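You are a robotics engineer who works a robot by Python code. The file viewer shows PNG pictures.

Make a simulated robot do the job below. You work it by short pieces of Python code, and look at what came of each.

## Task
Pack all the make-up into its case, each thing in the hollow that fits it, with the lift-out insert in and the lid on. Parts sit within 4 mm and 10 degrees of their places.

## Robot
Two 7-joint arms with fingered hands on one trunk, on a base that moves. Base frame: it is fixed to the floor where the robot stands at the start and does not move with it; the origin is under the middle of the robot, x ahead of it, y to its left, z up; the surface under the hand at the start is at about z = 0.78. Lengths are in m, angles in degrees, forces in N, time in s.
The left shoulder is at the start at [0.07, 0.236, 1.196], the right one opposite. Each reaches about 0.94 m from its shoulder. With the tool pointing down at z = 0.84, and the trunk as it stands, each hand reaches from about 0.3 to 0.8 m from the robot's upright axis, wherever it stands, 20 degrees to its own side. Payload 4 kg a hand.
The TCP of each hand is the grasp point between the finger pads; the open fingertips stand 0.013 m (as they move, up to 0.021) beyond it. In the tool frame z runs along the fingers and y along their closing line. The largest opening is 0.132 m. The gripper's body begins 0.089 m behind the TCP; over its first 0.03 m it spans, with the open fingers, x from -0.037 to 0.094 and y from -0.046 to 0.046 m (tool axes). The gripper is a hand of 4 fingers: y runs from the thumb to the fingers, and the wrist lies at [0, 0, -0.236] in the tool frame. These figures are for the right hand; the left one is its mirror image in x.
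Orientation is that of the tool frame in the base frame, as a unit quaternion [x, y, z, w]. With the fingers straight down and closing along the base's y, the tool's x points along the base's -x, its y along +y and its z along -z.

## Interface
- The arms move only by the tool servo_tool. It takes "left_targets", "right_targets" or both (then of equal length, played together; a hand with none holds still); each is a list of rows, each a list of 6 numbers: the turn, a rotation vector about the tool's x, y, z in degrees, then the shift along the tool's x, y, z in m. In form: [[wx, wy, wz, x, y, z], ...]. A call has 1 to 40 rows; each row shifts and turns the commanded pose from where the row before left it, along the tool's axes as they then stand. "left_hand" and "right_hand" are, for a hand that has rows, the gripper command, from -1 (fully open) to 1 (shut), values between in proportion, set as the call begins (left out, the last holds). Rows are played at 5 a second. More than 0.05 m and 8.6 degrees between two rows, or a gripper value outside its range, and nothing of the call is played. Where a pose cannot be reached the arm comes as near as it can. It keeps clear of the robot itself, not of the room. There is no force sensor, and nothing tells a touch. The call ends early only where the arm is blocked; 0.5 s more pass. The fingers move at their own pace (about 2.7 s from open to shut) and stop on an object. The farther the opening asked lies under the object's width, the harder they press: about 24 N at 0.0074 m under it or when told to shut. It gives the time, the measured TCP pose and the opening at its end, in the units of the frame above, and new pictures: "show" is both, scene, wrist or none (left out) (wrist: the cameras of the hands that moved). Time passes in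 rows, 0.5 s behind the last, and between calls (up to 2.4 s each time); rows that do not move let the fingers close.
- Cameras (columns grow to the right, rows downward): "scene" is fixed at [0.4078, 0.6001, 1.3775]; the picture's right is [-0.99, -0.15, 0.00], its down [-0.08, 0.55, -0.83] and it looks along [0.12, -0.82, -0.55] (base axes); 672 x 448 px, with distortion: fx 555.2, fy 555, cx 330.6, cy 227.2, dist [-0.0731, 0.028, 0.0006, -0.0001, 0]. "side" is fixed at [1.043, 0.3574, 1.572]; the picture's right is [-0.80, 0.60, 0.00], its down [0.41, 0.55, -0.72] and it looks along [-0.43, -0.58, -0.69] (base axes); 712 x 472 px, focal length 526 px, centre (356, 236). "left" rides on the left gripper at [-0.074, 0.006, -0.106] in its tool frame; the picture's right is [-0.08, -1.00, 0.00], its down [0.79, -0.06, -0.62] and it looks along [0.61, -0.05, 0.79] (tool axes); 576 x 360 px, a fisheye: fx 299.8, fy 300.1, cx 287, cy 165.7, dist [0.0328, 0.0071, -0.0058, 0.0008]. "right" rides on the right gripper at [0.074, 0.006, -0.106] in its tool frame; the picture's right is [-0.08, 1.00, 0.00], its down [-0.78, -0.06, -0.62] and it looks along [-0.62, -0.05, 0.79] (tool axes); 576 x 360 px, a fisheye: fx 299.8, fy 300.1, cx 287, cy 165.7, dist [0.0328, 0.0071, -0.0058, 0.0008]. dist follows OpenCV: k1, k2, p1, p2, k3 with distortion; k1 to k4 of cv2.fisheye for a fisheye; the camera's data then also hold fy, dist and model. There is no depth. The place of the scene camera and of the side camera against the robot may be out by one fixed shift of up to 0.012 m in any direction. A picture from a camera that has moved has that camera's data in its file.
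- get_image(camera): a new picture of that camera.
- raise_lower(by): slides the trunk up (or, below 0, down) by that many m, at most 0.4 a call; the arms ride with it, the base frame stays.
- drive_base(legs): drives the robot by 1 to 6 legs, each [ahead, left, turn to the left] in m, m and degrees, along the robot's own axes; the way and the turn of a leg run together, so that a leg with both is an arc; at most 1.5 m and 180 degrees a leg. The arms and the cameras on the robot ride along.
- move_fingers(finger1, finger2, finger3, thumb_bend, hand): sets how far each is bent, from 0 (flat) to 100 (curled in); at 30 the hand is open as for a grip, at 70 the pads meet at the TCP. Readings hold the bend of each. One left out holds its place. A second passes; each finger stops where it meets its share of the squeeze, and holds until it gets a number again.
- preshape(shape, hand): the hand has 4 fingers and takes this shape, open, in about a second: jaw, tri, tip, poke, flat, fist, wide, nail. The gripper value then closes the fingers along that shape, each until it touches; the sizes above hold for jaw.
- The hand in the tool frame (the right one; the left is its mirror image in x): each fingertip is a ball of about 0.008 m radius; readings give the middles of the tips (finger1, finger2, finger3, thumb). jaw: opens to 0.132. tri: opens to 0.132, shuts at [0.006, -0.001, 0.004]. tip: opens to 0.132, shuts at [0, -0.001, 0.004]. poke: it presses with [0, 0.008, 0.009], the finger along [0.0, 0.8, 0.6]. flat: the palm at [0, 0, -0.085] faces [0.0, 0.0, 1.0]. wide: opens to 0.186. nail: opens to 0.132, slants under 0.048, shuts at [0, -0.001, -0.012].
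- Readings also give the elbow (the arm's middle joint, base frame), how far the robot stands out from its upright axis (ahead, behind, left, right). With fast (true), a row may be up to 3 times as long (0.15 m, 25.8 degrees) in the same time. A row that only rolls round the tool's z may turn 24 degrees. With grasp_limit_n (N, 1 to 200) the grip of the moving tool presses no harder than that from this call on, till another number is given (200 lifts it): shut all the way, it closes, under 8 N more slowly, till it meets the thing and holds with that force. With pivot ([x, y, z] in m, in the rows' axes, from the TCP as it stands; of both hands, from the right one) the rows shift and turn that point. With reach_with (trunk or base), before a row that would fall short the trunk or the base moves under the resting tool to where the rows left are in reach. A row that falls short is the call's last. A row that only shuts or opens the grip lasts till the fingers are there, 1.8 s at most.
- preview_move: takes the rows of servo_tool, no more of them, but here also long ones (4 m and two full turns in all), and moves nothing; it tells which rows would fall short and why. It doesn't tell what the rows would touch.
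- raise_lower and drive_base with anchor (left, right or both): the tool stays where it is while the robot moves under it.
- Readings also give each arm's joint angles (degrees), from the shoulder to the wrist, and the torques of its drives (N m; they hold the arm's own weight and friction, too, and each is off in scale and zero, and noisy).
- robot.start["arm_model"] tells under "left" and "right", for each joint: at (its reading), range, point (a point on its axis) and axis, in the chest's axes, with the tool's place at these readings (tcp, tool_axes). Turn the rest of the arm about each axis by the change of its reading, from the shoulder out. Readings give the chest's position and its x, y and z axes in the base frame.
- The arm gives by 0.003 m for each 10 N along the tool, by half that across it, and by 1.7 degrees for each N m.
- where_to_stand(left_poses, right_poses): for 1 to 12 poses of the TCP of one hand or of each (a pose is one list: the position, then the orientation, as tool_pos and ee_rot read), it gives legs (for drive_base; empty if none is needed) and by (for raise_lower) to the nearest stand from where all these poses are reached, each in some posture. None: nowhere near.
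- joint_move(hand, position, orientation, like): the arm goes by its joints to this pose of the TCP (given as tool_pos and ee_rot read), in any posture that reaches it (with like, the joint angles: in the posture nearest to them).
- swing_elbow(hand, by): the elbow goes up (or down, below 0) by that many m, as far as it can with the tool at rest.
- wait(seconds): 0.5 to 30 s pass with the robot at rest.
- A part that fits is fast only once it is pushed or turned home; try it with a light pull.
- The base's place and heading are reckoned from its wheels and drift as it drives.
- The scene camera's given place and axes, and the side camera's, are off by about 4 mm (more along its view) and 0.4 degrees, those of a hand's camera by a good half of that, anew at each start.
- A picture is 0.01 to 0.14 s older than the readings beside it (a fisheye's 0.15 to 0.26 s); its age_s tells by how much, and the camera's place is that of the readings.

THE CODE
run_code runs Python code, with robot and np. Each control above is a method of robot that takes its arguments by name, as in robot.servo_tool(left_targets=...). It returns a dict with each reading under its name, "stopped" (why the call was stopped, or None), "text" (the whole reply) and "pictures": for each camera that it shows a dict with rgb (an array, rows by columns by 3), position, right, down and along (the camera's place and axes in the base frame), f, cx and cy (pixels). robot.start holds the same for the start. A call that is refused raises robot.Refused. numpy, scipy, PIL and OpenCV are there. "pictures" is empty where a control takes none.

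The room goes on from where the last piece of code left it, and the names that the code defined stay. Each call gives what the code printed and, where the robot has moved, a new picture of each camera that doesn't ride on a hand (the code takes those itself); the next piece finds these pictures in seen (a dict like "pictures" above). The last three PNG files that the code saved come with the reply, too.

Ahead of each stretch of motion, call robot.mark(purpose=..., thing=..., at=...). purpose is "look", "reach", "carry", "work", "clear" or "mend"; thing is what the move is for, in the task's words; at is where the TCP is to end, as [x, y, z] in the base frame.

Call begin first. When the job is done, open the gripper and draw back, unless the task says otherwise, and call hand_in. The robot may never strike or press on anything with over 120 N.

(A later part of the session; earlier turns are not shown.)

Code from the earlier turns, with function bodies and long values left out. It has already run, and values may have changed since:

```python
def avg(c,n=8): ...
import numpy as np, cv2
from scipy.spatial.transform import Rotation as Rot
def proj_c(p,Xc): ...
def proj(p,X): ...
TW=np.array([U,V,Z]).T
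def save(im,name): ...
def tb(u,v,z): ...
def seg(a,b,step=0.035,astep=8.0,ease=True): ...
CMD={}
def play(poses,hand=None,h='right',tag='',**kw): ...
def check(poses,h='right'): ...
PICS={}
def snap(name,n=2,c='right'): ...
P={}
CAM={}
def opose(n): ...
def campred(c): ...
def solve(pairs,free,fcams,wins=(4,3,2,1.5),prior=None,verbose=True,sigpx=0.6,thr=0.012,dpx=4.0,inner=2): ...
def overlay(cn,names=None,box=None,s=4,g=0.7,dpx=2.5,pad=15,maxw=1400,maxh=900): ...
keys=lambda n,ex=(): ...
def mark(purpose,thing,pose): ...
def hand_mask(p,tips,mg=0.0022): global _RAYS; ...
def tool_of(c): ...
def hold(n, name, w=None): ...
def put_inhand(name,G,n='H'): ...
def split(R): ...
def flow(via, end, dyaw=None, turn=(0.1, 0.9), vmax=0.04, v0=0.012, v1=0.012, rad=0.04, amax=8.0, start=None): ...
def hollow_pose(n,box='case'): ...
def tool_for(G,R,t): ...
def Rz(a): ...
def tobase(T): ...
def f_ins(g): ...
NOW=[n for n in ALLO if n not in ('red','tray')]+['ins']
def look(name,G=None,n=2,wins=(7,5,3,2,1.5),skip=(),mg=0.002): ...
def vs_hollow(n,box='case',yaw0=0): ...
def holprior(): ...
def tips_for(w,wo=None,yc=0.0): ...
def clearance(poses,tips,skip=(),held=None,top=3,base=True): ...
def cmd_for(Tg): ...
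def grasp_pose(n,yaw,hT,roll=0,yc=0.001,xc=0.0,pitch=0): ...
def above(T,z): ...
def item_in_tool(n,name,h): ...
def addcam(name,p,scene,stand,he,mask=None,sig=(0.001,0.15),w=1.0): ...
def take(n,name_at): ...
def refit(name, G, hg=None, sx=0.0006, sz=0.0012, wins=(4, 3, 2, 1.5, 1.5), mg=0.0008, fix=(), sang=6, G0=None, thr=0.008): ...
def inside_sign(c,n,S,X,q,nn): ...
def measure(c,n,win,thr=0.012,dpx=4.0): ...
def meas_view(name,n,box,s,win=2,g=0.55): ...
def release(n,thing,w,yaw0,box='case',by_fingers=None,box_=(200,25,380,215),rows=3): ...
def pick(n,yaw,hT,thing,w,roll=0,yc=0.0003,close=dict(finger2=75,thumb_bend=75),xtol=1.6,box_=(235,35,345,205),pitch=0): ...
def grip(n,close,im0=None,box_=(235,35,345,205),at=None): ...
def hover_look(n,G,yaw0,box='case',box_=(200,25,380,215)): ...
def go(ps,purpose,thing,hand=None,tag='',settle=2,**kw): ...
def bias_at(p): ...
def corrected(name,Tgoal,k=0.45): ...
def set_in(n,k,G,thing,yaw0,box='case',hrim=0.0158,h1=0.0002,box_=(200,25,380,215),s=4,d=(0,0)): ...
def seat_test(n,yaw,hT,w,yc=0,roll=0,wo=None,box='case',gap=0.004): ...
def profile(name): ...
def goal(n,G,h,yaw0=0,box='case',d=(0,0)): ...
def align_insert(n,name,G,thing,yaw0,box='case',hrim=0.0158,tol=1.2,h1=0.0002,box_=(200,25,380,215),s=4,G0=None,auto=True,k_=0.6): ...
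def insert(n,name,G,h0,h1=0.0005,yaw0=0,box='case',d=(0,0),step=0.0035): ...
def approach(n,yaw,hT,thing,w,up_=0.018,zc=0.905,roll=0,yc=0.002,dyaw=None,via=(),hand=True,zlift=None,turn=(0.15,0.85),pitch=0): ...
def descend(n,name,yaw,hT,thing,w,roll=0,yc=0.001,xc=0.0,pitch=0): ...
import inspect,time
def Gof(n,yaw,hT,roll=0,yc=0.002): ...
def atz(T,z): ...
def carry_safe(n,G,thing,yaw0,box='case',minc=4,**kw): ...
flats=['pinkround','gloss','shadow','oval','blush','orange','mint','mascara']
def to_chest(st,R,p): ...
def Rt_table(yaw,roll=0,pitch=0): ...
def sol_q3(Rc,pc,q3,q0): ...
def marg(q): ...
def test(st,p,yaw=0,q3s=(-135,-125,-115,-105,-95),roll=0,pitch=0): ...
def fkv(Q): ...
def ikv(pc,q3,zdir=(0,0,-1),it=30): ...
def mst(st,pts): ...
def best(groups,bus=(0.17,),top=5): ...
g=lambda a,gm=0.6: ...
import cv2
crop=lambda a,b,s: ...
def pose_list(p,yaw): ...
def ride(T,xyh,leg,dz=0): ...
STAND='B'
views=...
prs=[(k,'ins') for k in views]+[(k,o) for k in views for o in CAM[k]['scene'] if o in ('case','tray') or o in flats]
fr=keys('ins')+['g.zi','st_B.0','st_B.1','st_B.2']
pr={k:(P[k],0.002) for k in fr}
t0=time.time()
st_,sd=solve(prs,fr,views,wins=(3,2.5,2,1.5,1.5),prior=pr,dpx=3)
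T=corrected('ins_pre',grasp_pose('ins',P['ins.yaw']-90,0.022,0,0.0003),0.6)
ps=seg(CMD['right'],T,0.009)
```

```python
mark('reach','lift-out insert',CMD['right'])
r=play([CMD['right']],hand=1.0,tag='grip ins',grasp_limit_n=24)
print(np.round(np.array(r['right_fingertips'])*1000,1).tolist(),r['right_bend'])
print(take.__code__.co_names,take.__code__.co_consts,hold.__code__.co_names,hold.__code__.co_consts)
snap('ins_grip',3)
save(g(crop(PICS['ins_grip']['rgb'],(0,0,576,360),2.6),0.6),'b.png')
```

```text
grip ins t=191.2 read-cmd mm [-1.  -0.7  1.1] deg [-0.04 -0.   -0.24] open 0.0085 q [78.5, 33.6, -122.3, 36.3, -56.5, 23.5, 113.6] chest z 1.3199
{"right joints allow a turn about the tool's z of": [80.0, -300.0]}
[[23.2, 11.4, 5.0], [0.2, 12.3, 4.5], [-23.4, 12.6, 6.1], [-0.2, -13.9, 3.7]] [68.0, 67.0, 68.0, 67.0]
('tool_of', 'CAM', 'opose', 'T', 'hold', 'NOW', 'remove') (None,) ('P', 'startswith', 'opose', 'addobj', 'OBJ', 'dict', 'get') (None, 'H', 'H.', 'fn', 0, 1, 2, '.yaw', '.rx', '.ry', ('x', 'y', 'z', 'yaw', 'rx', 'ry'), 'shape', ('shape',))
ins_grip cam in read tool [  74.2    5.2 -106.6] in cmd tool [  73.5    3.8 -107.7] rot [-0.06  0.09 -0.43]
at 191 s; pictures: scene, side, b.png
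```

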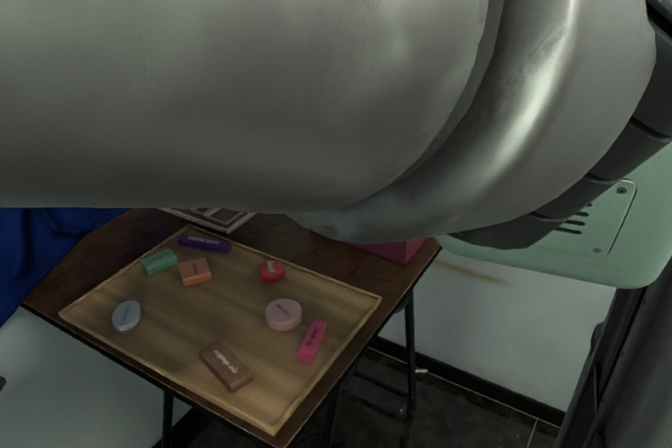

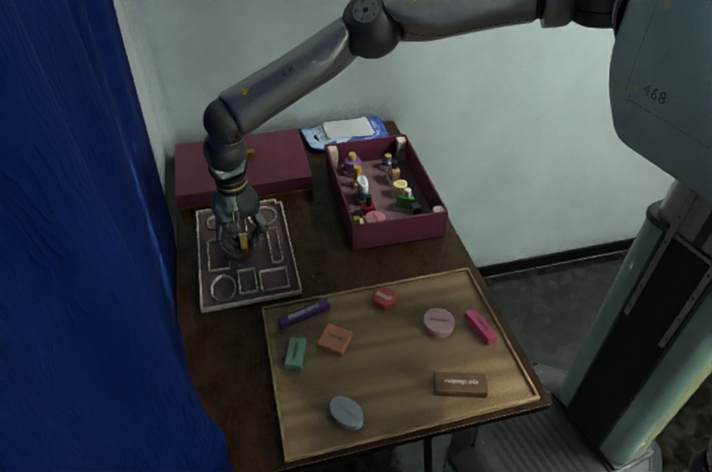

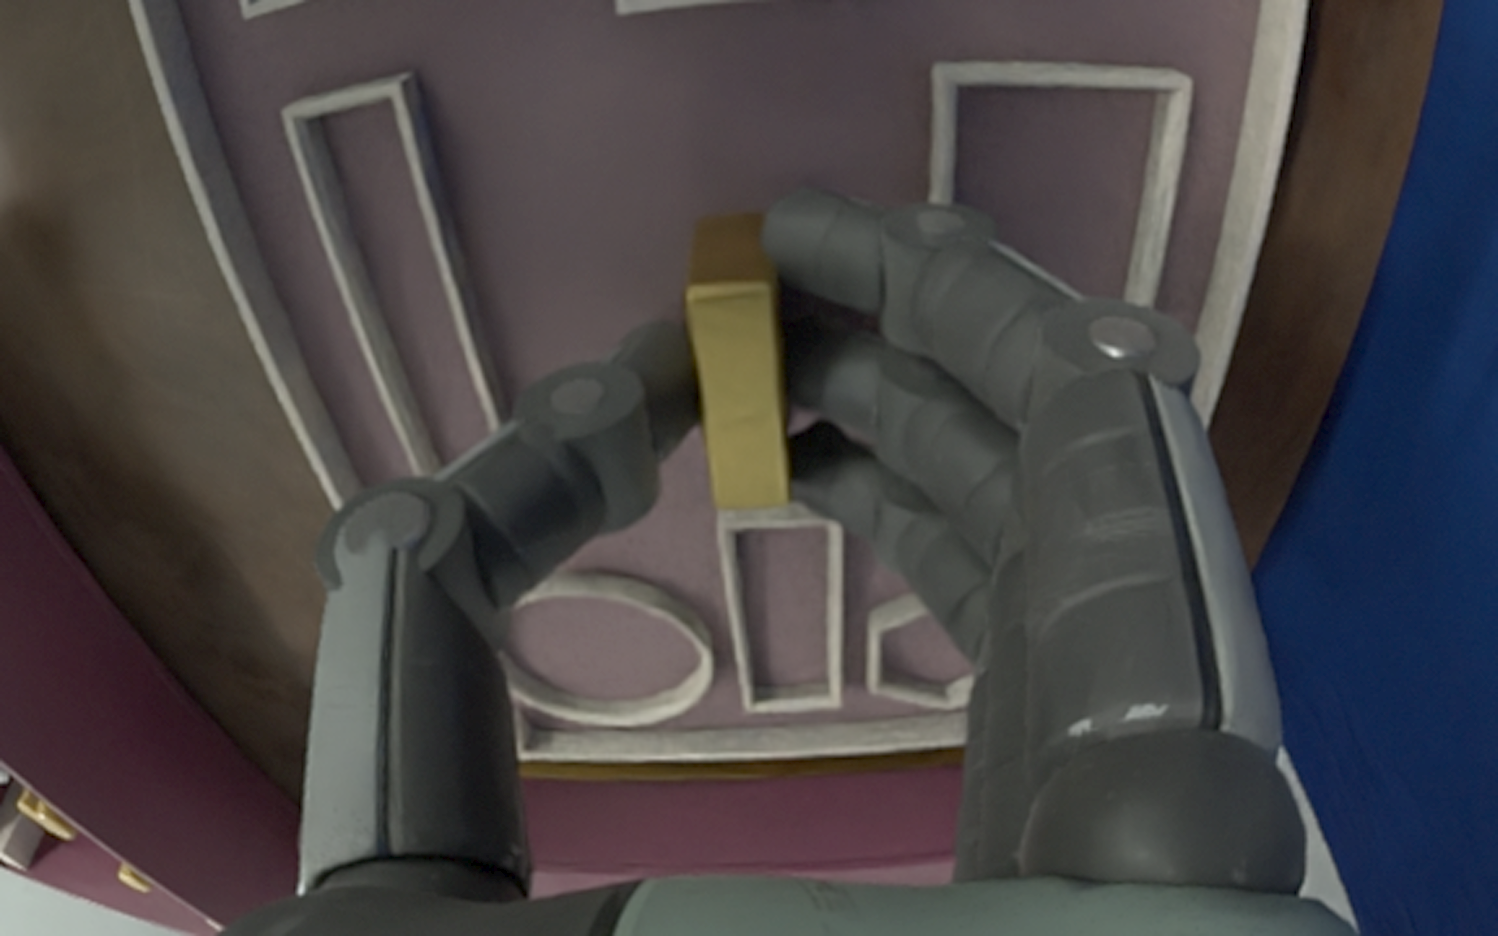

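```python
G0=take('ins','ins_at'); print(np.round(G0[1]*1000,1))
look('ins_grip',G0); G=refit('ins_grip',G0,sx=0.003,sz=0.003)
P['case.insx']=0.0; P['case.insy']=0.0
HS=0.0602+0.003     # floor of the seated insert over the case's floor
def outline(T,G,a=0.0967,b=0.147,z=-0.003,n=8):
    R,p=TW.T@T[0],T[1]@TW; Rg=R@G[0]; t=R@G[1]+p
    s=np.linspace(-1,1,2*n+1); pts=np.array([(x*a,y*b,z) for x in s for y in s if abs(x)==1 or abs(y)==1])
    return pts@Rg.T+t
T=cmd_for(goal('ins',G,0.084,180,'case',(-0.001,-0.001))); T0=CMD['right']
via=[above(T0,0.868),tb(0.79,-0.115,0.912),above(T,0.912)]
ps=flow(via,T,dyaw=179.3,turn=(0.22,0.90),v0=0.008,v1=0.006,rad=0.04,vmax=0.03)
print(len(ps))
for p_ in ps:
    X=outline(p_,G); print(np.round(p_[1]@TW,3),'yaw %.1f'%split(p_[0])[0],'umax %.3f umin %.3f vmin %.3f vmax %.3f zmin %.3f'%(X[:,0].max(),X[:,0].min(),X[:,1].min(),X[:,1].max(),X[:,2].min()))
print(check(ps))
```

```text
[ 0.   0.9 22.3]
ins_grip cam in read tool [  74.2    5.2 -106.6] in cmd tool [  73.5    3.8 -107.7] rot [-0.06  0.09 -0.43]
ins_grip dC mm [-0.9 -0.5  0.9] dR [0.09 0.07 0.07] n 83 med 0.69
in hand: bottom [ 0.3  0.1 21.5] grip [0.3 0.1 4.2] up [-0.  -0.2] yaw 90.0 fit [(2580, 2832, 0.32)] sd z 0.0
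30
[ 0.871 -0.087  0.814] yaw -90.0 umax 0.968 umin 0.775 vmin -0.234 vmax 0.060 zmin 0.789
[ 0.871 -0.087  0.833] yaw -90.0 umax 0.968 umin 0.775 vmin -0.234 vmax 0.060 zmin 0.808
[ 0.866 -0.089  0.86 ] yaw -90.0 umax 0.962 umin 0.769 vmin -0.236 vmax 0.058 zmin 0.835
[ 0.846 -0.096  0.881] yaw -90.0 umax 0.943 umin 0.750 vmin -0.243 vmax 0.051 zmin 0.856
[ 0.827 -0.102  0.892] yaw -83.6 umax 0.939 umin 0.715 vmin -0.259 vmax 0.055 zmin 0.867
[ 0.812 -0.107  0.899] yaw -75.7 umax 0.942 umin 0.683 vmin -0.273 vmax 0.059 zmin 0.874
[ 0.799 -0.112  0.904] yaw -67.9 umax 0.944 umin 0.654 vmin -0.284 vmax 0.061 zmin 0.879
[ 0.787 -0.115  0.908] yaw -60.0 umax 0.945 umin 0.630 vmin -0.291 vmax 0.061 zmin 0.883
[ 0.776 -0.119  0.91 ] yaw -52.1 umax 0.943 umin 0.609 vmin -0.294 vmax 0.057 zmin 0.885
[ 0.765 -0.122  0.911] yaw -44.2 umax 0.938 umin 0.592 vmin -0.294 vmax 0.050 zmin 0.886
[ 0.754 -0.126  0.912] yaw -36.3 umax 0.930 umin 0.579 vmin -0.290 vmax 0.040 zmin 0.887
[ 0.744 -0.129  0.912] yaw -28.4 umax 0.919 umin 0.569 vmin -0.283 vmax 0.027 zmin 0.887
[ 0.734 -0.132  0.912] yaw -20.5 umax 0.906 umin 0.562 vmin -0.273 vmax 0.011 zmin 0.887
[ 0.724 -0.134  0.912] yaw -12.6 umax 0.889 umin 0.560 vmin -0.261 vmax -0.008 zmin 0.887
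[ 0.715 -0.137  0.912] yaw -4.7 umax 0.869 umin 0.560 vmin -0.246 vmax -0.029 zmin 0.887
[ 0.705 -0.14   0.912] yaw 3.1 umax 0.857 umin 0.552 vmin -0.245 vmax -0.035 zmin 0.887
[ 0.695 -0.143  0.912] yaw 11.0 umax 0.858 umin 0.532 vmin -0.266 vmax -0.020 zmin 0.887
[ 0.685 -0.146  0.912] yaw 18.9 umax 0.855 umin 0.515 vmin -0.285 vmax -0.007 zmin 0.887
[ 0.675 -0.149  0.912] yaw 26.8 umax 0.850 umin 0.500 vmin -0.302 vmax 0.004 zmin 0.887
[ 0.665 -0.152  0.912] yaw 34.7 umax 0.841 umin 0.489 vmin -0.315 vmax 0.011 zmin 0.887
[ 0.655 -0.155  0.912] yaw 42.6 umax 0.828 umin 0.481 vmin -0.326 vmax 0.015 zmin 0.887
[ 0.644 -0.158  0.912] yaw 50.5 umax 0.811 umin 0.475 vmin -0.333 vmax 0.016 zmin 0.887
[ 0.632 -0.162  0.912] yaw 58.4 umax 0.791 umin 0.472 vmin -0.338 vmax 0.014 zmin 0.887
[ 0.62  -0.166  0.912] yaw 66.3 umax 0.767 umin 0.472 vmin -0.339 vmax 0.008 zmin 0.887
[ 0.606 -0.17   0.912] yaw 74.1 umax 0.739 umin 0.472 vmin -0.338 vmax -0.002 zmin 0.887
[ 0.59  -0.174  0.912] yaw 82.0 umax 0.706 umin 0.474 vmin -0.334 vmax -0.016 zmin 0.887
[ 0.569 -0.18   0.912] yaw 89.3 umax 0.668 umin 0.471 vmin -0.329 vmax -0.032 zmin 0.887
[ 0.55  -0.186  0.908] yaw 89.3 umax 0.649 umin 0.452 vmin -0.335 vmax -0.038 zmin 0.884
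[ 0.544 -0.188  0.897] yaw 89.3 umax 0.643 umin 0.446 vmin -0.336 vmax -0.040 zmin 0.873
[ 0.544 -0.188  0.891] yaw 89.3 umax 0.643 umin 0.446 vmin -0.336 vmax -0.040 zmin 0.866
every row is in reach
at 191 s; pictures: scene, side
```

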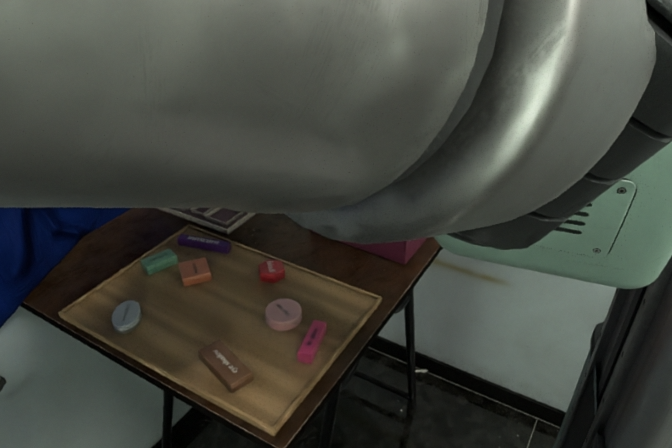

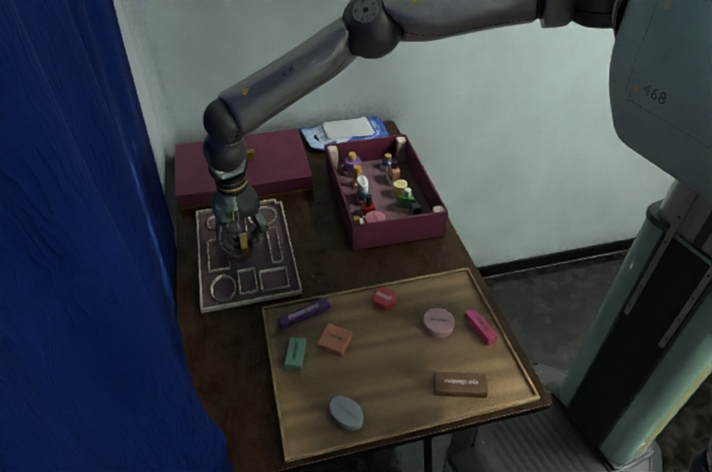

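```python
ps_all=ps
mark('carry','lift-out insert',ps[-1]); r=play(ps[:3],tag='lift ins')
look('ins_up',G,n=1); G1=refit('ins_up',G,sx=0.003,sz=0.003)
save(meas_view('ins_up','H',(0,0,576,360),2.4),'a.png')
```

```text
lift ins t=192.4 read-cmd mm [-0.3  0.4  1.3] deg [-0.04 -0.    0.02] open 0.0085 q [86.0, 40.7, -118.7, 48.9, -63.0, 17.5, 114.5] chest z 1.3199
{"right joints allow a turn about the tool's z of": [70.0, -300.0]}
ins_up cam in read tool [  72.4    6.6 -107.2] in cmd tool [  72.8    6.2 -108.5] rot [-0.04  0.05 -0.01]
ins_up dC mm [-0.5  0.2  1.3] dR [-0.23 -0.07  0.  ] n 408 med 0.65
in hand: bottom [ 0.4 -0.1 21.4] grip [0.4 0.2 4.9] up [0.1 1.1] yaw 89.8 fit [(2534, 2799, 0.33)] sd z 0.0
at 192 s; pictures: scene, side, a.png
```

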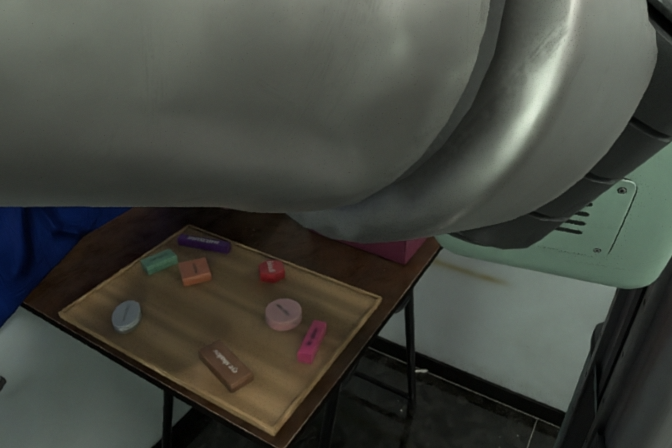

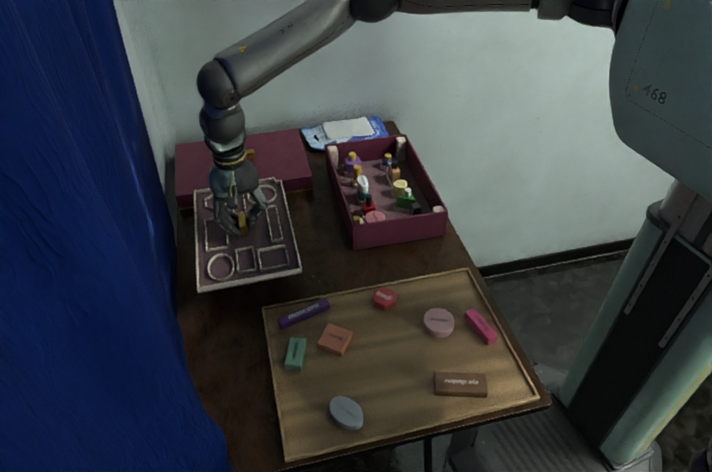

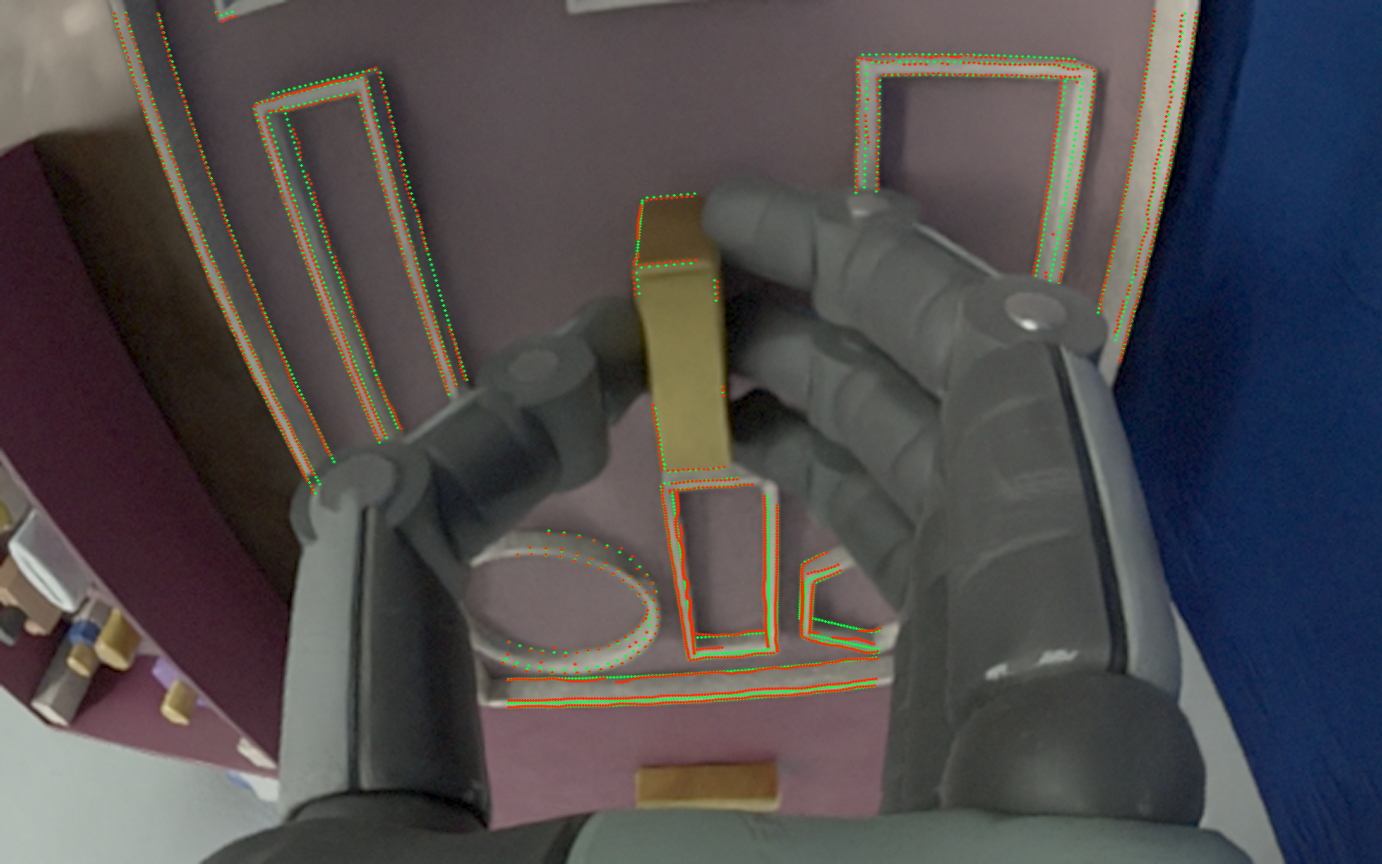

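```python
G=G1
T=cmd_for(goal('ins',G,0.084,180,'case',(-0.001,-0.001)))
via=[tb(0.835,-0.10,0.893),tb(0.78,-0.118,0.912),above(T,0.912)]
ps=flow(via,T,dyaw=split(T[0])[0]-split(CMD['right'][0])[0],turn=(0.08,0.90),v0=0.012,v1=0.006,rad=0.04,vmax=0.03)
X=np.array([outline(p_,G) for p_ in ps]); print(len(ps),split(T[0]),split(CMD['right'][0])[0],'umax',X[:,:,0].max(),'umin',X[:,:,0].min())
print(np.round([[x[:,0].min(),x[:,2].min()] for x in X[:8]],3).tolist(),[round(split(p_[0])[0]) for p_ in ps])
assert X[:,:,0].max()<0.97 and all(x[:,2].min()>0.872 or x[:,0].min()>0.67 for x in X[:-2])
go(ps,'carry','lift-out insert',tag='hover ins',settle=3)
look('ins_hov',G,n=3); G=refit('ins_hov',G,sx=0.003,sz=0.003); d=vs_hollow('ins','case',180)
save(overlay('ins_hov',list(NOW)+['H'],(0,0,576,360),2.6,g=0.6,maxw=1500,maxh=940),'a.png')
save(g(crop(PICS['ins_hov']['rgb'],(0,0,576,360),2.6),0.6),'b.png')
```

```text
27 (np.float64(89.08930670640457), array([-0.019,  0.002,  0.   ])) -90.02367762031254 umax 0.9537066742261484 umin 0.44573834833225007
[[0.759, 0.843], [0.739, 0.859], [0.704, 0.869], [0.673, 0.875], [0.645, 0.88], [0.622, 0.883], [0.602, 0.884], [0.587, 0.886]] [-90, -88, -80, -72, -64, -56, -48, -40, -32, -24, -16, -8, 0, 8, 16, 24, 32, 40, 48, 56, 64, 72, 80, 87, 89, 89, 89]
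hover ins t=199.4 read-cmd mm [-1.6  0.2  0.5] deg [ 0.07 -0.22  0.11] open 0.0086 q [97.7, 101.1, -119.7, 118.1, -71.6, -11.0, -62.2] chest z 1.322
{"right joints allow a turn about the tool's z of": [230.0, -110.0]}
ins_hov cam in read tool [  75.3    6.4 -106.6] in cmd tool [  75.6    8.3 -106.7] rot [ 0.18 -0.27  0.1 ]
ins_hov dC mm [ 1.8 -2.8  0.3] dR [0.08 0.02 0.56] n 388 med 0.64
in hand: bottom [-0.  -0.  21.4] grip [0.  0.5 5. ] up [0.1 1.9] yaw 89.4 fit [(2523, 2790, 0.32)] sd z 0.0
ins vs hollow mm [ 1.8 -3.6 83.3] yaw 0.5 tilt 0.5 -1.2
at 199 s; pictures: scene, side, a.png, b.png
```

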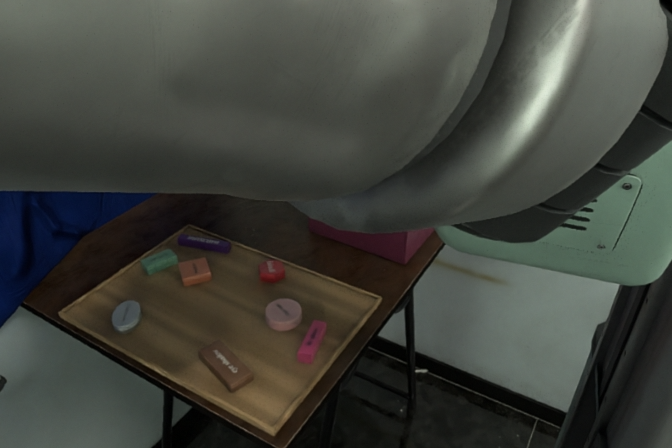

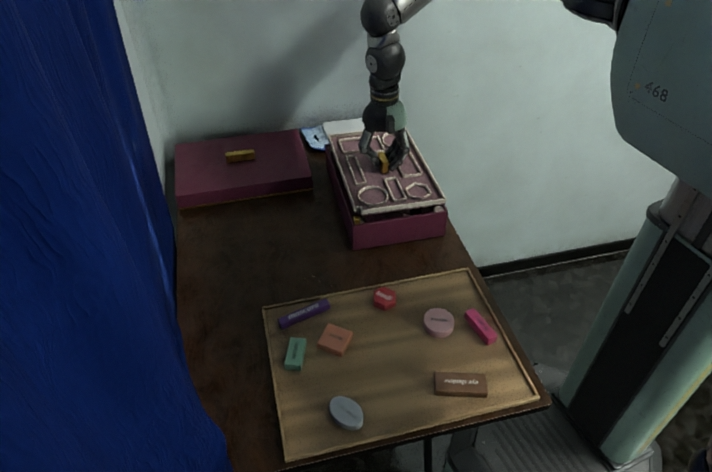

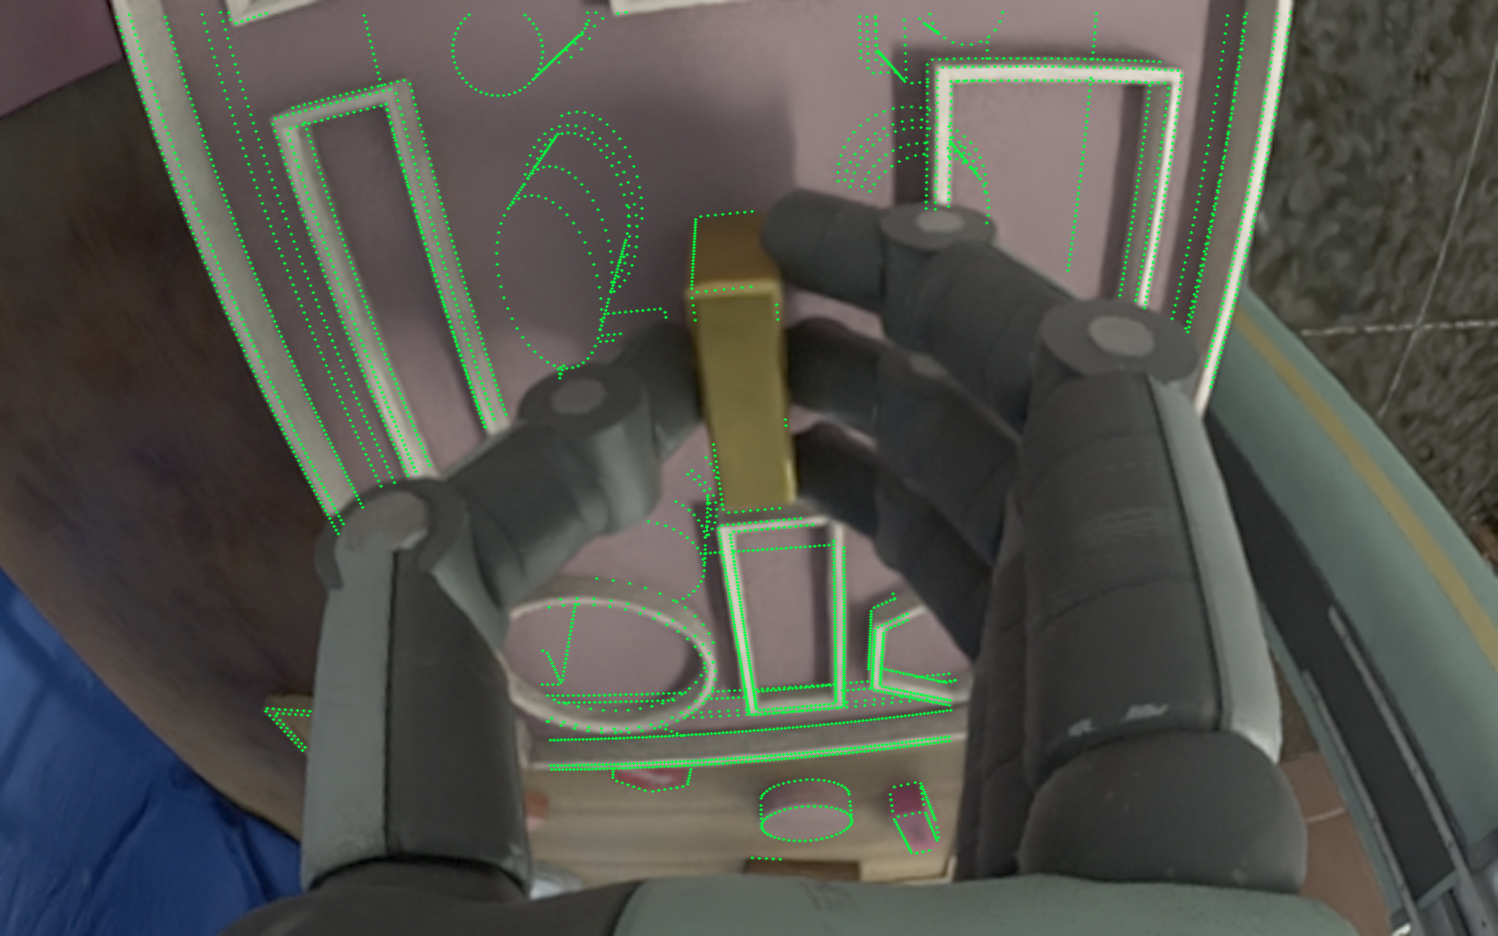

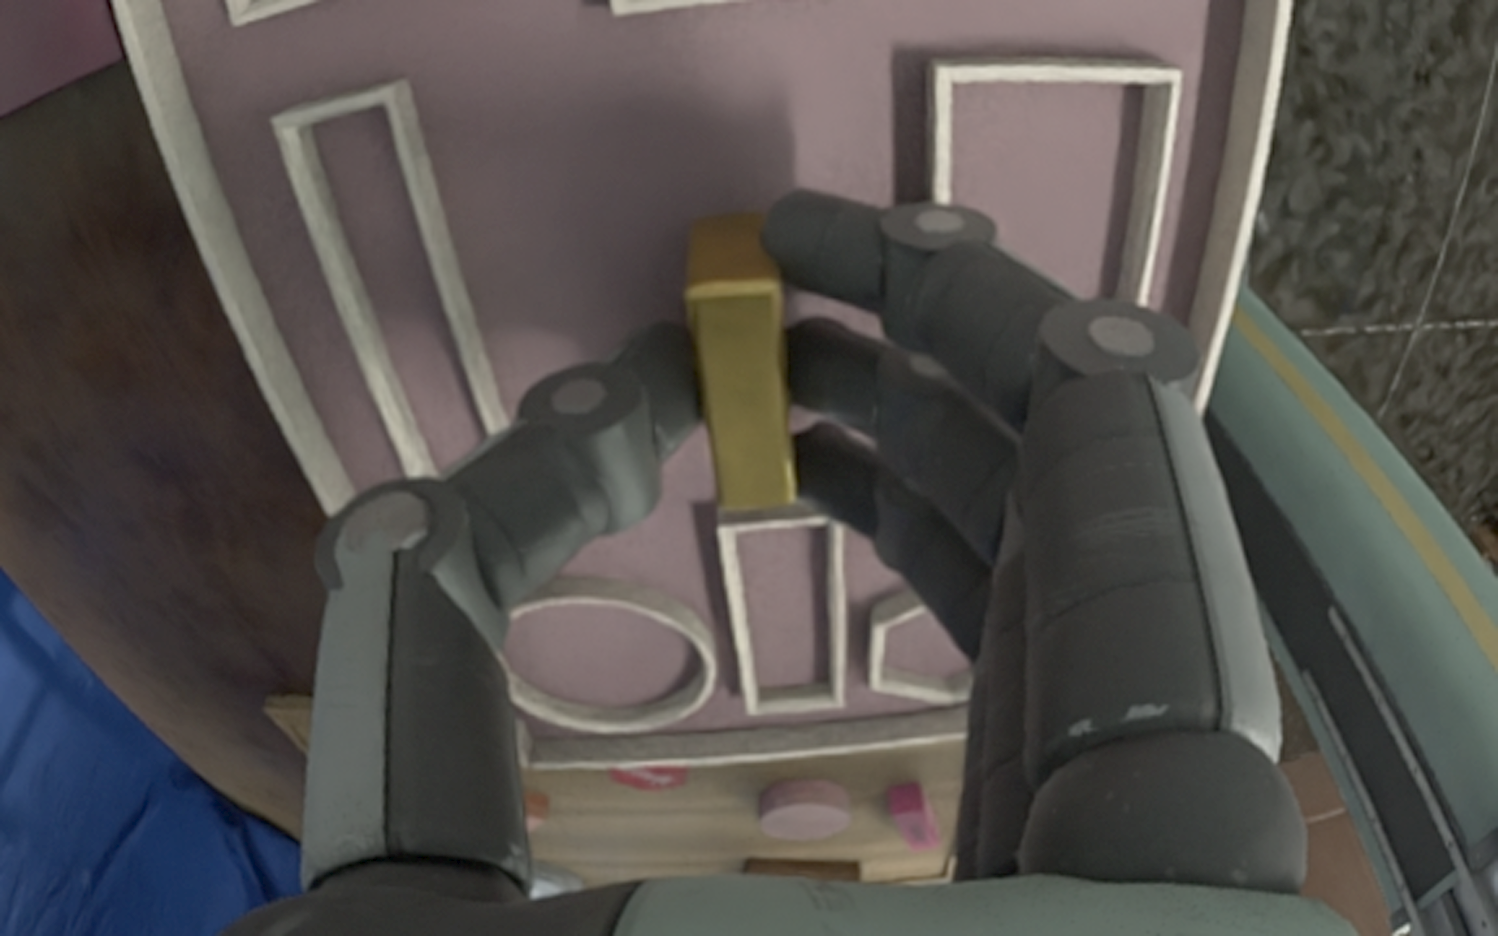

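```python
def obj_mask(cn,pts_sets,grow=3):
    c=CAM[cn]; m=np.zeros(c['img'].shape[:2],np.uint8)
    for X in pts_sets:
        q=proj(c,X) if False else None
    return m
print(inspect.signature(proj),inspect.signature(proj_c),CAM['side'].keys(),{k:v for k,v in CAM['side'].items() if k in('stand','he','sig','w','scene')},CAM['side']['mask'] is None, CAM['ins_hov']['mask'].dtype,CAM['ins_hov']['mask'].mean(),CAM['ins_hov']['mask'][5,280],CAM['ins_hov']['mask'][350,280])
t0=time.time(); ps_=avg('side',8); print(time.time()-t0); PICS['side_ih']=ps_
save(g(crop(np.clip(ps_['rgbf'] if ps_['rgbf'].max()>2 else ps_['rgbf']*255,0,255).astype(np.uint8),(310,110,470,260),7),0.7),'a.png')
```

```text
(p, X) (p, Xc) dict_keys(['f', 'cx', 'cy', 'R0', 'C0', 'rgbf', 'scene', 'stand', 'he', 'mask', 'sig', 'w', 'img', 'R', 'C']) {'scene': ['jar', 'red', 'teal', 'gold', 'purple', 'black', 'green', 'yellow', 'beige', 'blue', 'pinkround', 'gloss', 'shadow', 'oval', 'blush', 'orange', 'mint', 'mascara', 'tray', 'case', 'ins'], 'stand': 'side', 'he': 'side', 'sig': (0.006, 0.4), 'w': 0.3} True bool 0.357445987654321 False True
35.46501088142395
at 199 s; pictures: a.png
```

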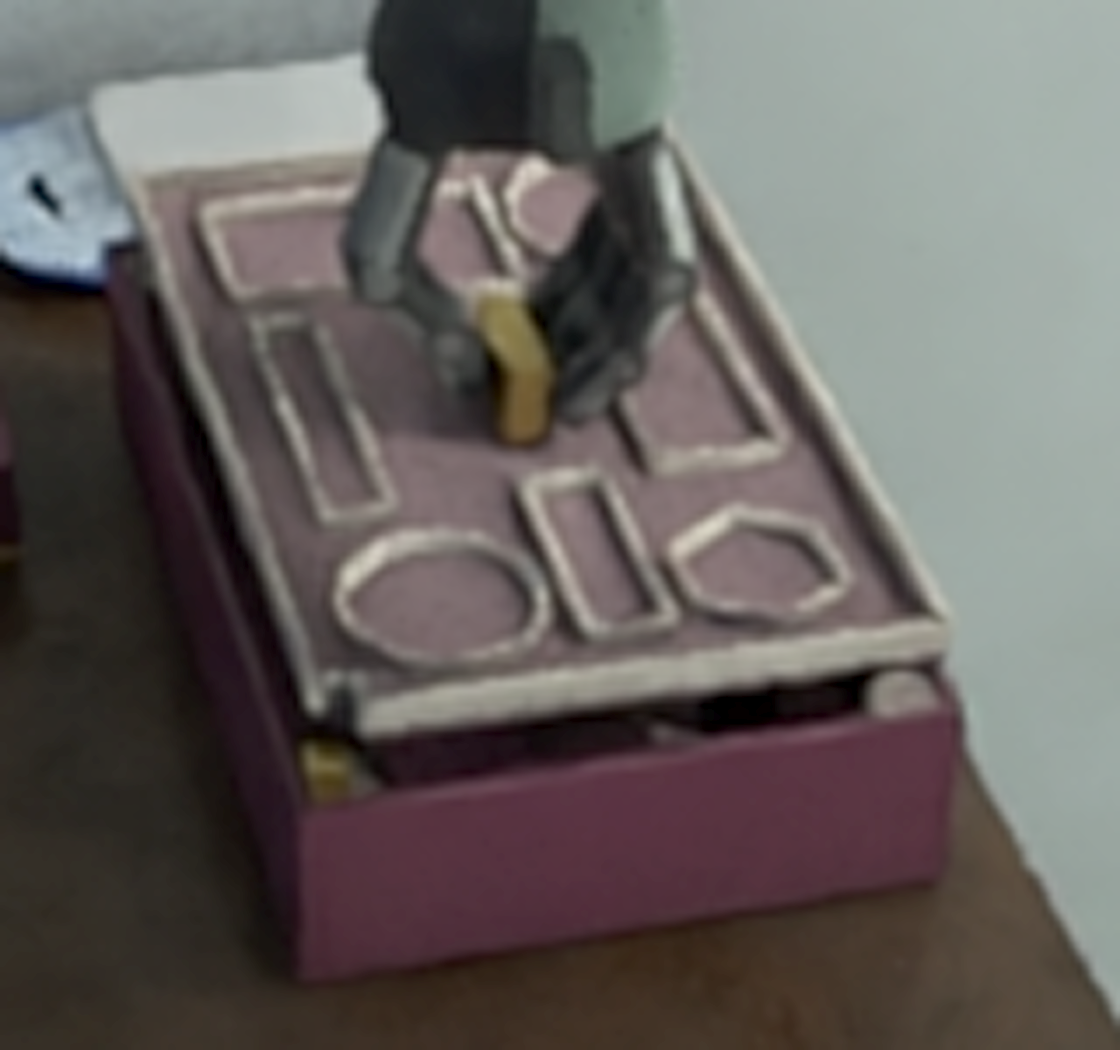

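```python
def poly_mask(cn,X,grow=2):
    c=CAM[cn]; q=np.array(proj(c,X)); q=q[:,:2] if q.ndim==2 and q.shape[1]>=2 else q
    m=np.zeros(c['img'].shape[:2],np.uint8); hull=cv2.convexHull(np.round(np.clip(q,-2000,2500)).astype(np.int32)); cv2.fillConvexPoly(m,hull,1)
    return cv2.dilate(m,np.ones((2*grow+1,2*grow+1),np.uint8))>0
def Hbox(a=0.0967,b=0.147,zs=(-0.003,0.0095),n=8,name='H'):
    R,t=opose(name); s=np.linspace(-1,1,2*n+1)
    return np.array([(x*a,y*b,z) for x in s for y in s for z in zs if abs(x)==1 or abs(y)==1])@R.T+t
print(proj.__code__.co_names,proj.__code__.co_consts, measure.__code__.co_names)
print(np.round(proj(CAM['ins_hov'],Hbox()[:3]),1))
```

```text
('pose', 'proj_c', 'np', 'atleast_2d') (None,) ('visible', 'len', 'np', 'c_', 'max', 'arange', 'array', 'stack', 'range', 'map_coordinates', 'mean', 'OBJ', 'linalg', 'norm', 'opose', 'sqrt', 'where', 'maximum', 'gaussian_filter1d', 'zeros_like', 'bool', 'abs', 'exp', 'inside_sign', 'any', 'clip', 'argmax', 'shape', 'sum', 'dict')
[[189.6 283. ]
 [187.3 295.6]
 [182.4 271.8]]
at 199 s; pictures: none, as the robot has not moved
```

```python
def cam_by_landmarks(k,G,land=('blush','pinkround','gloss','shadow','orange'),sig=None):
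    c=CAM[k]; put_inhand(k,G); m0=hand_mask(PICS[k],PICS[k]['read']['right_fingertips'],0.002)
    c['mask']=m0|poly_mask(k,Hbox(),2); c['R'],c['C']=campred(c)
    if sig: c['sig']=sig
    st_,sd=solve([(k,o) for o in land],[],[k],wins=(4,3,2,1.5),dpx=1.5)
    c['mask']=m0; put_inhand(k,G); return st_
c=CAM['ins_hov']; c['R'],c['C']=campred(c); put_inhand('ins_hov',G); print('by readings:',end=' '); vs_hollow('ins','case',180)
print(cam_by_landmarks('ins_hov',G)); print('by landmarks:',end=' '); vs_hollow('ins','case',180)
def side_fit(name,p,hand_box=None,free=('x','y','yaw','z','rx','ry'),sz=0.0008,srot=0.25,name_H='H',box=Hbox,extra_objs=()):
    addcam(name,p,['case','tray']+[n for n in flats if n in NOW]+[name_H],'side','side',None,(0.006,0.4),1.0)
    c=CAM[name]; c['R'],c['C']=CAM['side']['R'].copy(),CAM['side']['C'].copy()
    Rt,pt=TW.T@CMD['right'][0],CMD['right'][1]@TW
    hm=poly_mask(name,np.array([(x,y,z) for x in(-0.04,0.04) for y in(-0.066,0.066) for z in(0.013,-0.3)]+[(0.095,0,-0.1)])@Rt.T+pt,2)
    c['mask']=hm|poly_mask(name,box(name=name_H),1)
    st0,_=solve([(name,o) for o in c['scene'] if o!=name_H],[],[name],wins=(2,1.5,1.2),dpx=1.5)
    im0=meas_view(name,'case',(310,110,470,260),5)
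    c['mask']=hm
    pr={name_H+'.z':(P[name_H+'.z'],sz),name_H+'.rx':(P[name_H+'.rx'],srot),name_H+'.ry':(P[name_H+'.ry'],srot)}
    st1,sd=solve([(name,name_H)],[name_H+'.'+k for k in free],[],wins=(2,1.5,1.2,1.0),dpx=1.0,prior=pr)
    print(st1,{k:round(v*(1000 if k[-1] in 'xyz' and k[-2]=='.' else 1),2) for k,v in sd.items()})
    save(np.hstack([im0,meas_view(name,name_H,(310,110,470,260),5)]),'a.png')
side_fit('side_ih',PICS['side_ih']); print('by side camera:',end=' '); vs_hollow('ins','case',180)
```

```text
by readings: ins vs hollow mm [ 0.8 -1.1 82.9] yaw -0.0 tilt 0.4 -1.2
ins_hov dC mm [-1.1 -0.3 -0. ] dR [0.08 0.21 0.22] n 218 med 0.3
{('ins_hov', 'blush'): (28, 28, 0.263464594323029), ('ins_hov', 'pinkround'): (80, 83, 0.46762474627399864), ('ins_hov', 'gloss'): (98, 112, 0.3152676490109477), ('ins_hov', 'shadow'): (12, 12, 0.14256799196926612)}
by landmarks: ins vs hollow mm [-1.1 -1.2 83. ] yaw 0.2 tilt 0.5 -1.0
side_ih dC mm [-0.1  0.7  0.9] dR [-0.19  0.02  0.24] n 2047 med 0.31
{('side_ih', 'H'): (492, 536, 0.17058566356480992)} {'H.x': np.float64(0.39), 'H.y': np.float64(1.1), 'H.yaw': np.float64(0.19), 'H.z': np.float64(0.74), 'H.rx': np.float64(0.22), 'H.ry': np.float64(0.21)}
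by side camera: ins vs hollow mm [-3.8 -3.2 83.4] yaw -0.2 tilt 0.5 -0.9
at 199 s; pictures: a.png
```

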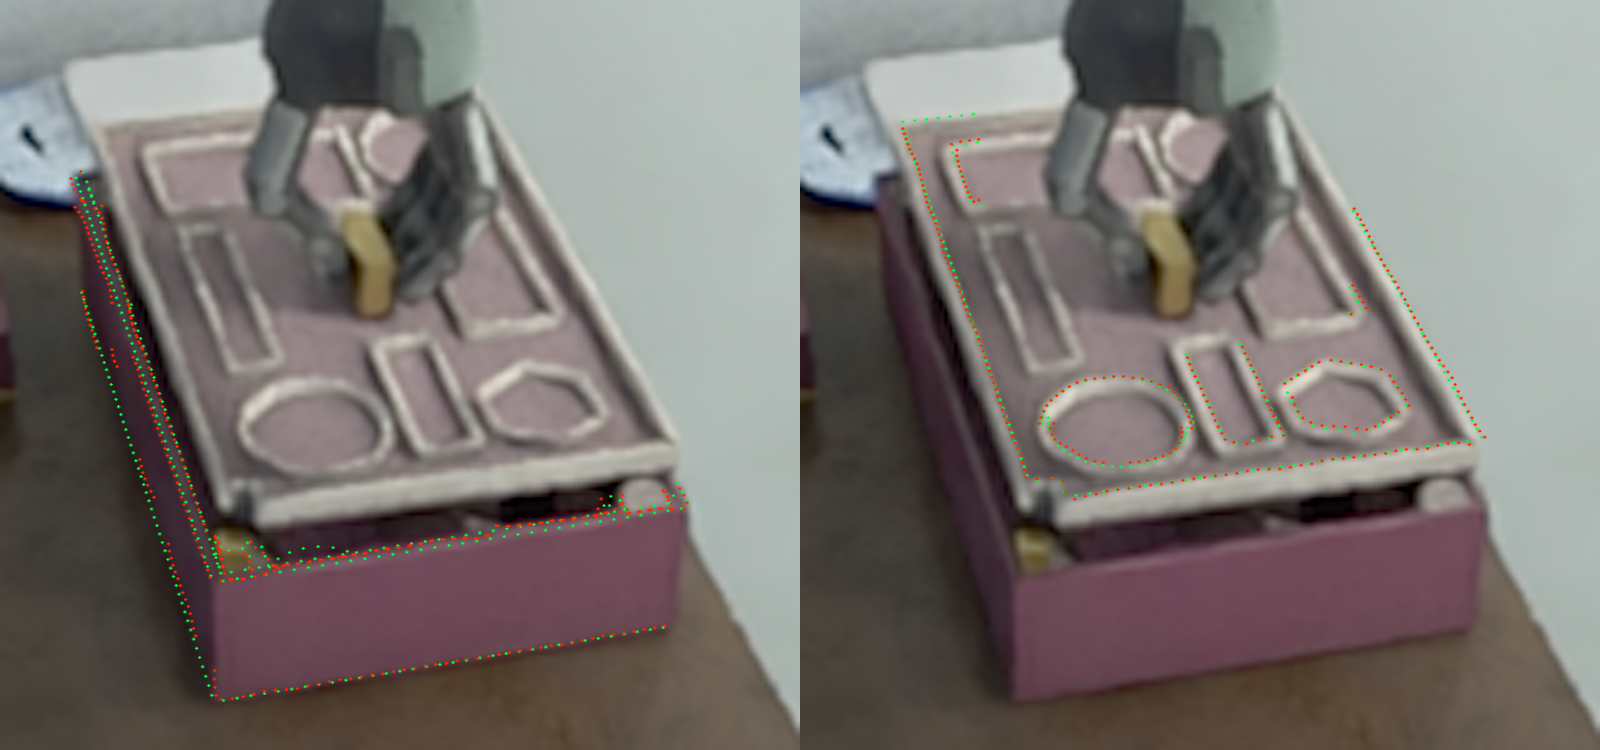

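```python
c=CAM['ins_hov']; Rl,Cl=c['R'].copy(),c['C'].copy(); Rp,Cp=campred(c)
c['C']=0.7*Cl+0.3*Cp; c['R']=Rot.from_rotvec(0.6*Rot.from_matrix(Rl@Rp.T).as_rotvec()).as_matrix()@Rp if False else c['R']
print(Rl.shape); put_inhand('ins_hov',G); vs_hollow('ins','case',180)
for k in ('B0','ins_pre','ins_at','ins_grip','ins_up','ins_hov'):
    Rt,pt=tool_of(CAM[k]); Rc,pc=PICS[k]['cmd']; print(k,'true-cmd',np.round((pt-pc@TW)*1000,1),np.round(np.degrees(Rot.from_matrix(Rt@(TW.T@Rc).T).as_rotvec()),2))
def ins_goal(h,d=(0,0),tu=0,tv=0):
    Rh,t=hollow_pose('ins','case'); R=Rh@Rot.from_euler('xy',[-tv,tu],degrees=True).as_matrix()@Rz(180)
    return tool_for(G,R,t+Rh@np.array([d[0],d[1],h]))
W=[ins_goal(0.0765,(-0.002,-0.002),0.8,0.5),ins_goal(0.0687,(-0.0018,-0.0018),1.2,0.8),ins_goal(0.068,(0.0012,0.001),1.2,0.8),ins_goal(0.0625,(0.0008,0.0006),0,0)]
for w_ in W:
    X=outline(tobase(w_),G,n=1); Rh,t=hollow_pose('ins','case'); print(np.round(((X-t)@Rh)[[0,2,5,7]]*1000,1).tolist())
```

```text
(3, 3)
ins vs hollow mm [-0.7 -1.1 83. ] yaw 0.2 tilt 0.5 -1.0
B0 true-cmd [-3.1 -1.8  1.4] [-0.16  0.25 -0.13]
ins_pre true-cmd [-2.  -3.4  1. ] [-0.06  0.19  0.05]
ins_at true-cmd [-2.7 -3.3  1.4] [-0.02  0.28  0.19]
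ins_grip true-cmd [-3.  -3.   1.1] [0.01 0.16 0.24]
ins_up true-cmd [-1.9 -3.3  2.4] [-0.36  0.05 -0.25]
ins_hov true-cmd [-2.8 -2.6  0.5] [ 0.52 -0.13 -0.16]
[[94.6, 145.0, 70.9], [94.7, -149.0, 73.4], [-98.8, 145.0, 73.6], [-98.7, -149.0, 76.1]]
[[94.8, 145.1, 61.6], [94.9, -148.8, 65.7], [-98.6, 145.1, 65.7], [-98.5, -148.8, 69.8]]
[[97.8, 147.9, 60.9], [97.9, -146.0, 65.0], [-95.6, 147.9, 65.0], [-95.5, -146.0, 69.1]]
[[97.5, 147.6, 59.5], [97.5, -146.4, 59.5], [-95.9, 147.6, 59.5], [-95.9, -146.4, 59.5]]
at 199 s; pictures: none, as the robot has not moved
```

```python
Wc=[corrected('ins_hov',w_,0.6) for w_ in W]
ps=seg(CMD['right'],Wc[0],0.004,1.0,ease=False)+seg(Wc[0],Wc[1],0.003,1.0,ease=False); print(len(ps))
go(ps,'carry','lift-out insert',tag='ins corner',settle=1)
def look_ins(k,G,n=2):
    snap(k,n); p=PICS[k]; addcam(k,p,[o for o in NOW if o in flats or o=='tray']+['H'],STAND,'r',mask=hand_mask(p,p['read']['right_fingertips'],0.002))
    c=CAM[k]; c['R'],c['C']=campred(c); put_inhand(k,G); G1=refit(k,G,sx=0.003,sz=0.003)
    print('by readings:',end=' '); vs_hollow('ins','case',180)
    cam_by_landmarks(k,G1); print('by landmarks:',end=' '); vs_hollow('ins','case',180); return G1
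G2=look_ins('ins_c1',G)
save(g(crop(PICS['ins_c1']['rgb'],(0,0,576,360),2.2),0.6),'b.png')
p=avg('side',3); save(g(crop(p['rgb'],(310,110,470,260),7),0.7),'a.png')
```

```text
5
ins corner t=200.6 read-cmd mm [-0.4  0.7  0.9] deg [ 0.37  0.18 -0.06] open 0.0085 q [95.9, 97.0, -121.5, 115.9, -70.2, -11.4, -60.5] chest z 1.322
{"right joints allow a turn about the tool's z of": [230.0, -110.0]}
ins_c1 cam in read tool [  75.9    4.3 -106.1] in cmd tool [  74.9    5.4 -107.2] rot [ 0.24  0.09 -0.14]
in hand: bottom [ 0.  -0.1 21.4] grip [0.1 0.5 5. ] up [0.2 2. ] yaw 89.4 fit [(2515, 2791, 0.31)] sd z 0.0
by readings: ins vs hollow mm [ 0.9 -2.4 68.1] yaw 0.0 tilt -1.0 0.9
ins_c1 dC mm [-0.8 -0.   1.1] dR [0.22 0.08 0.32] n 166 med 0.47
by landmarks: ins vs hollow mm [-0.5 -1.9 69.5] yaw 0.3 tilt -0.8 0.9
at 201 s; pictures: scene, side, b.png, a.png
```

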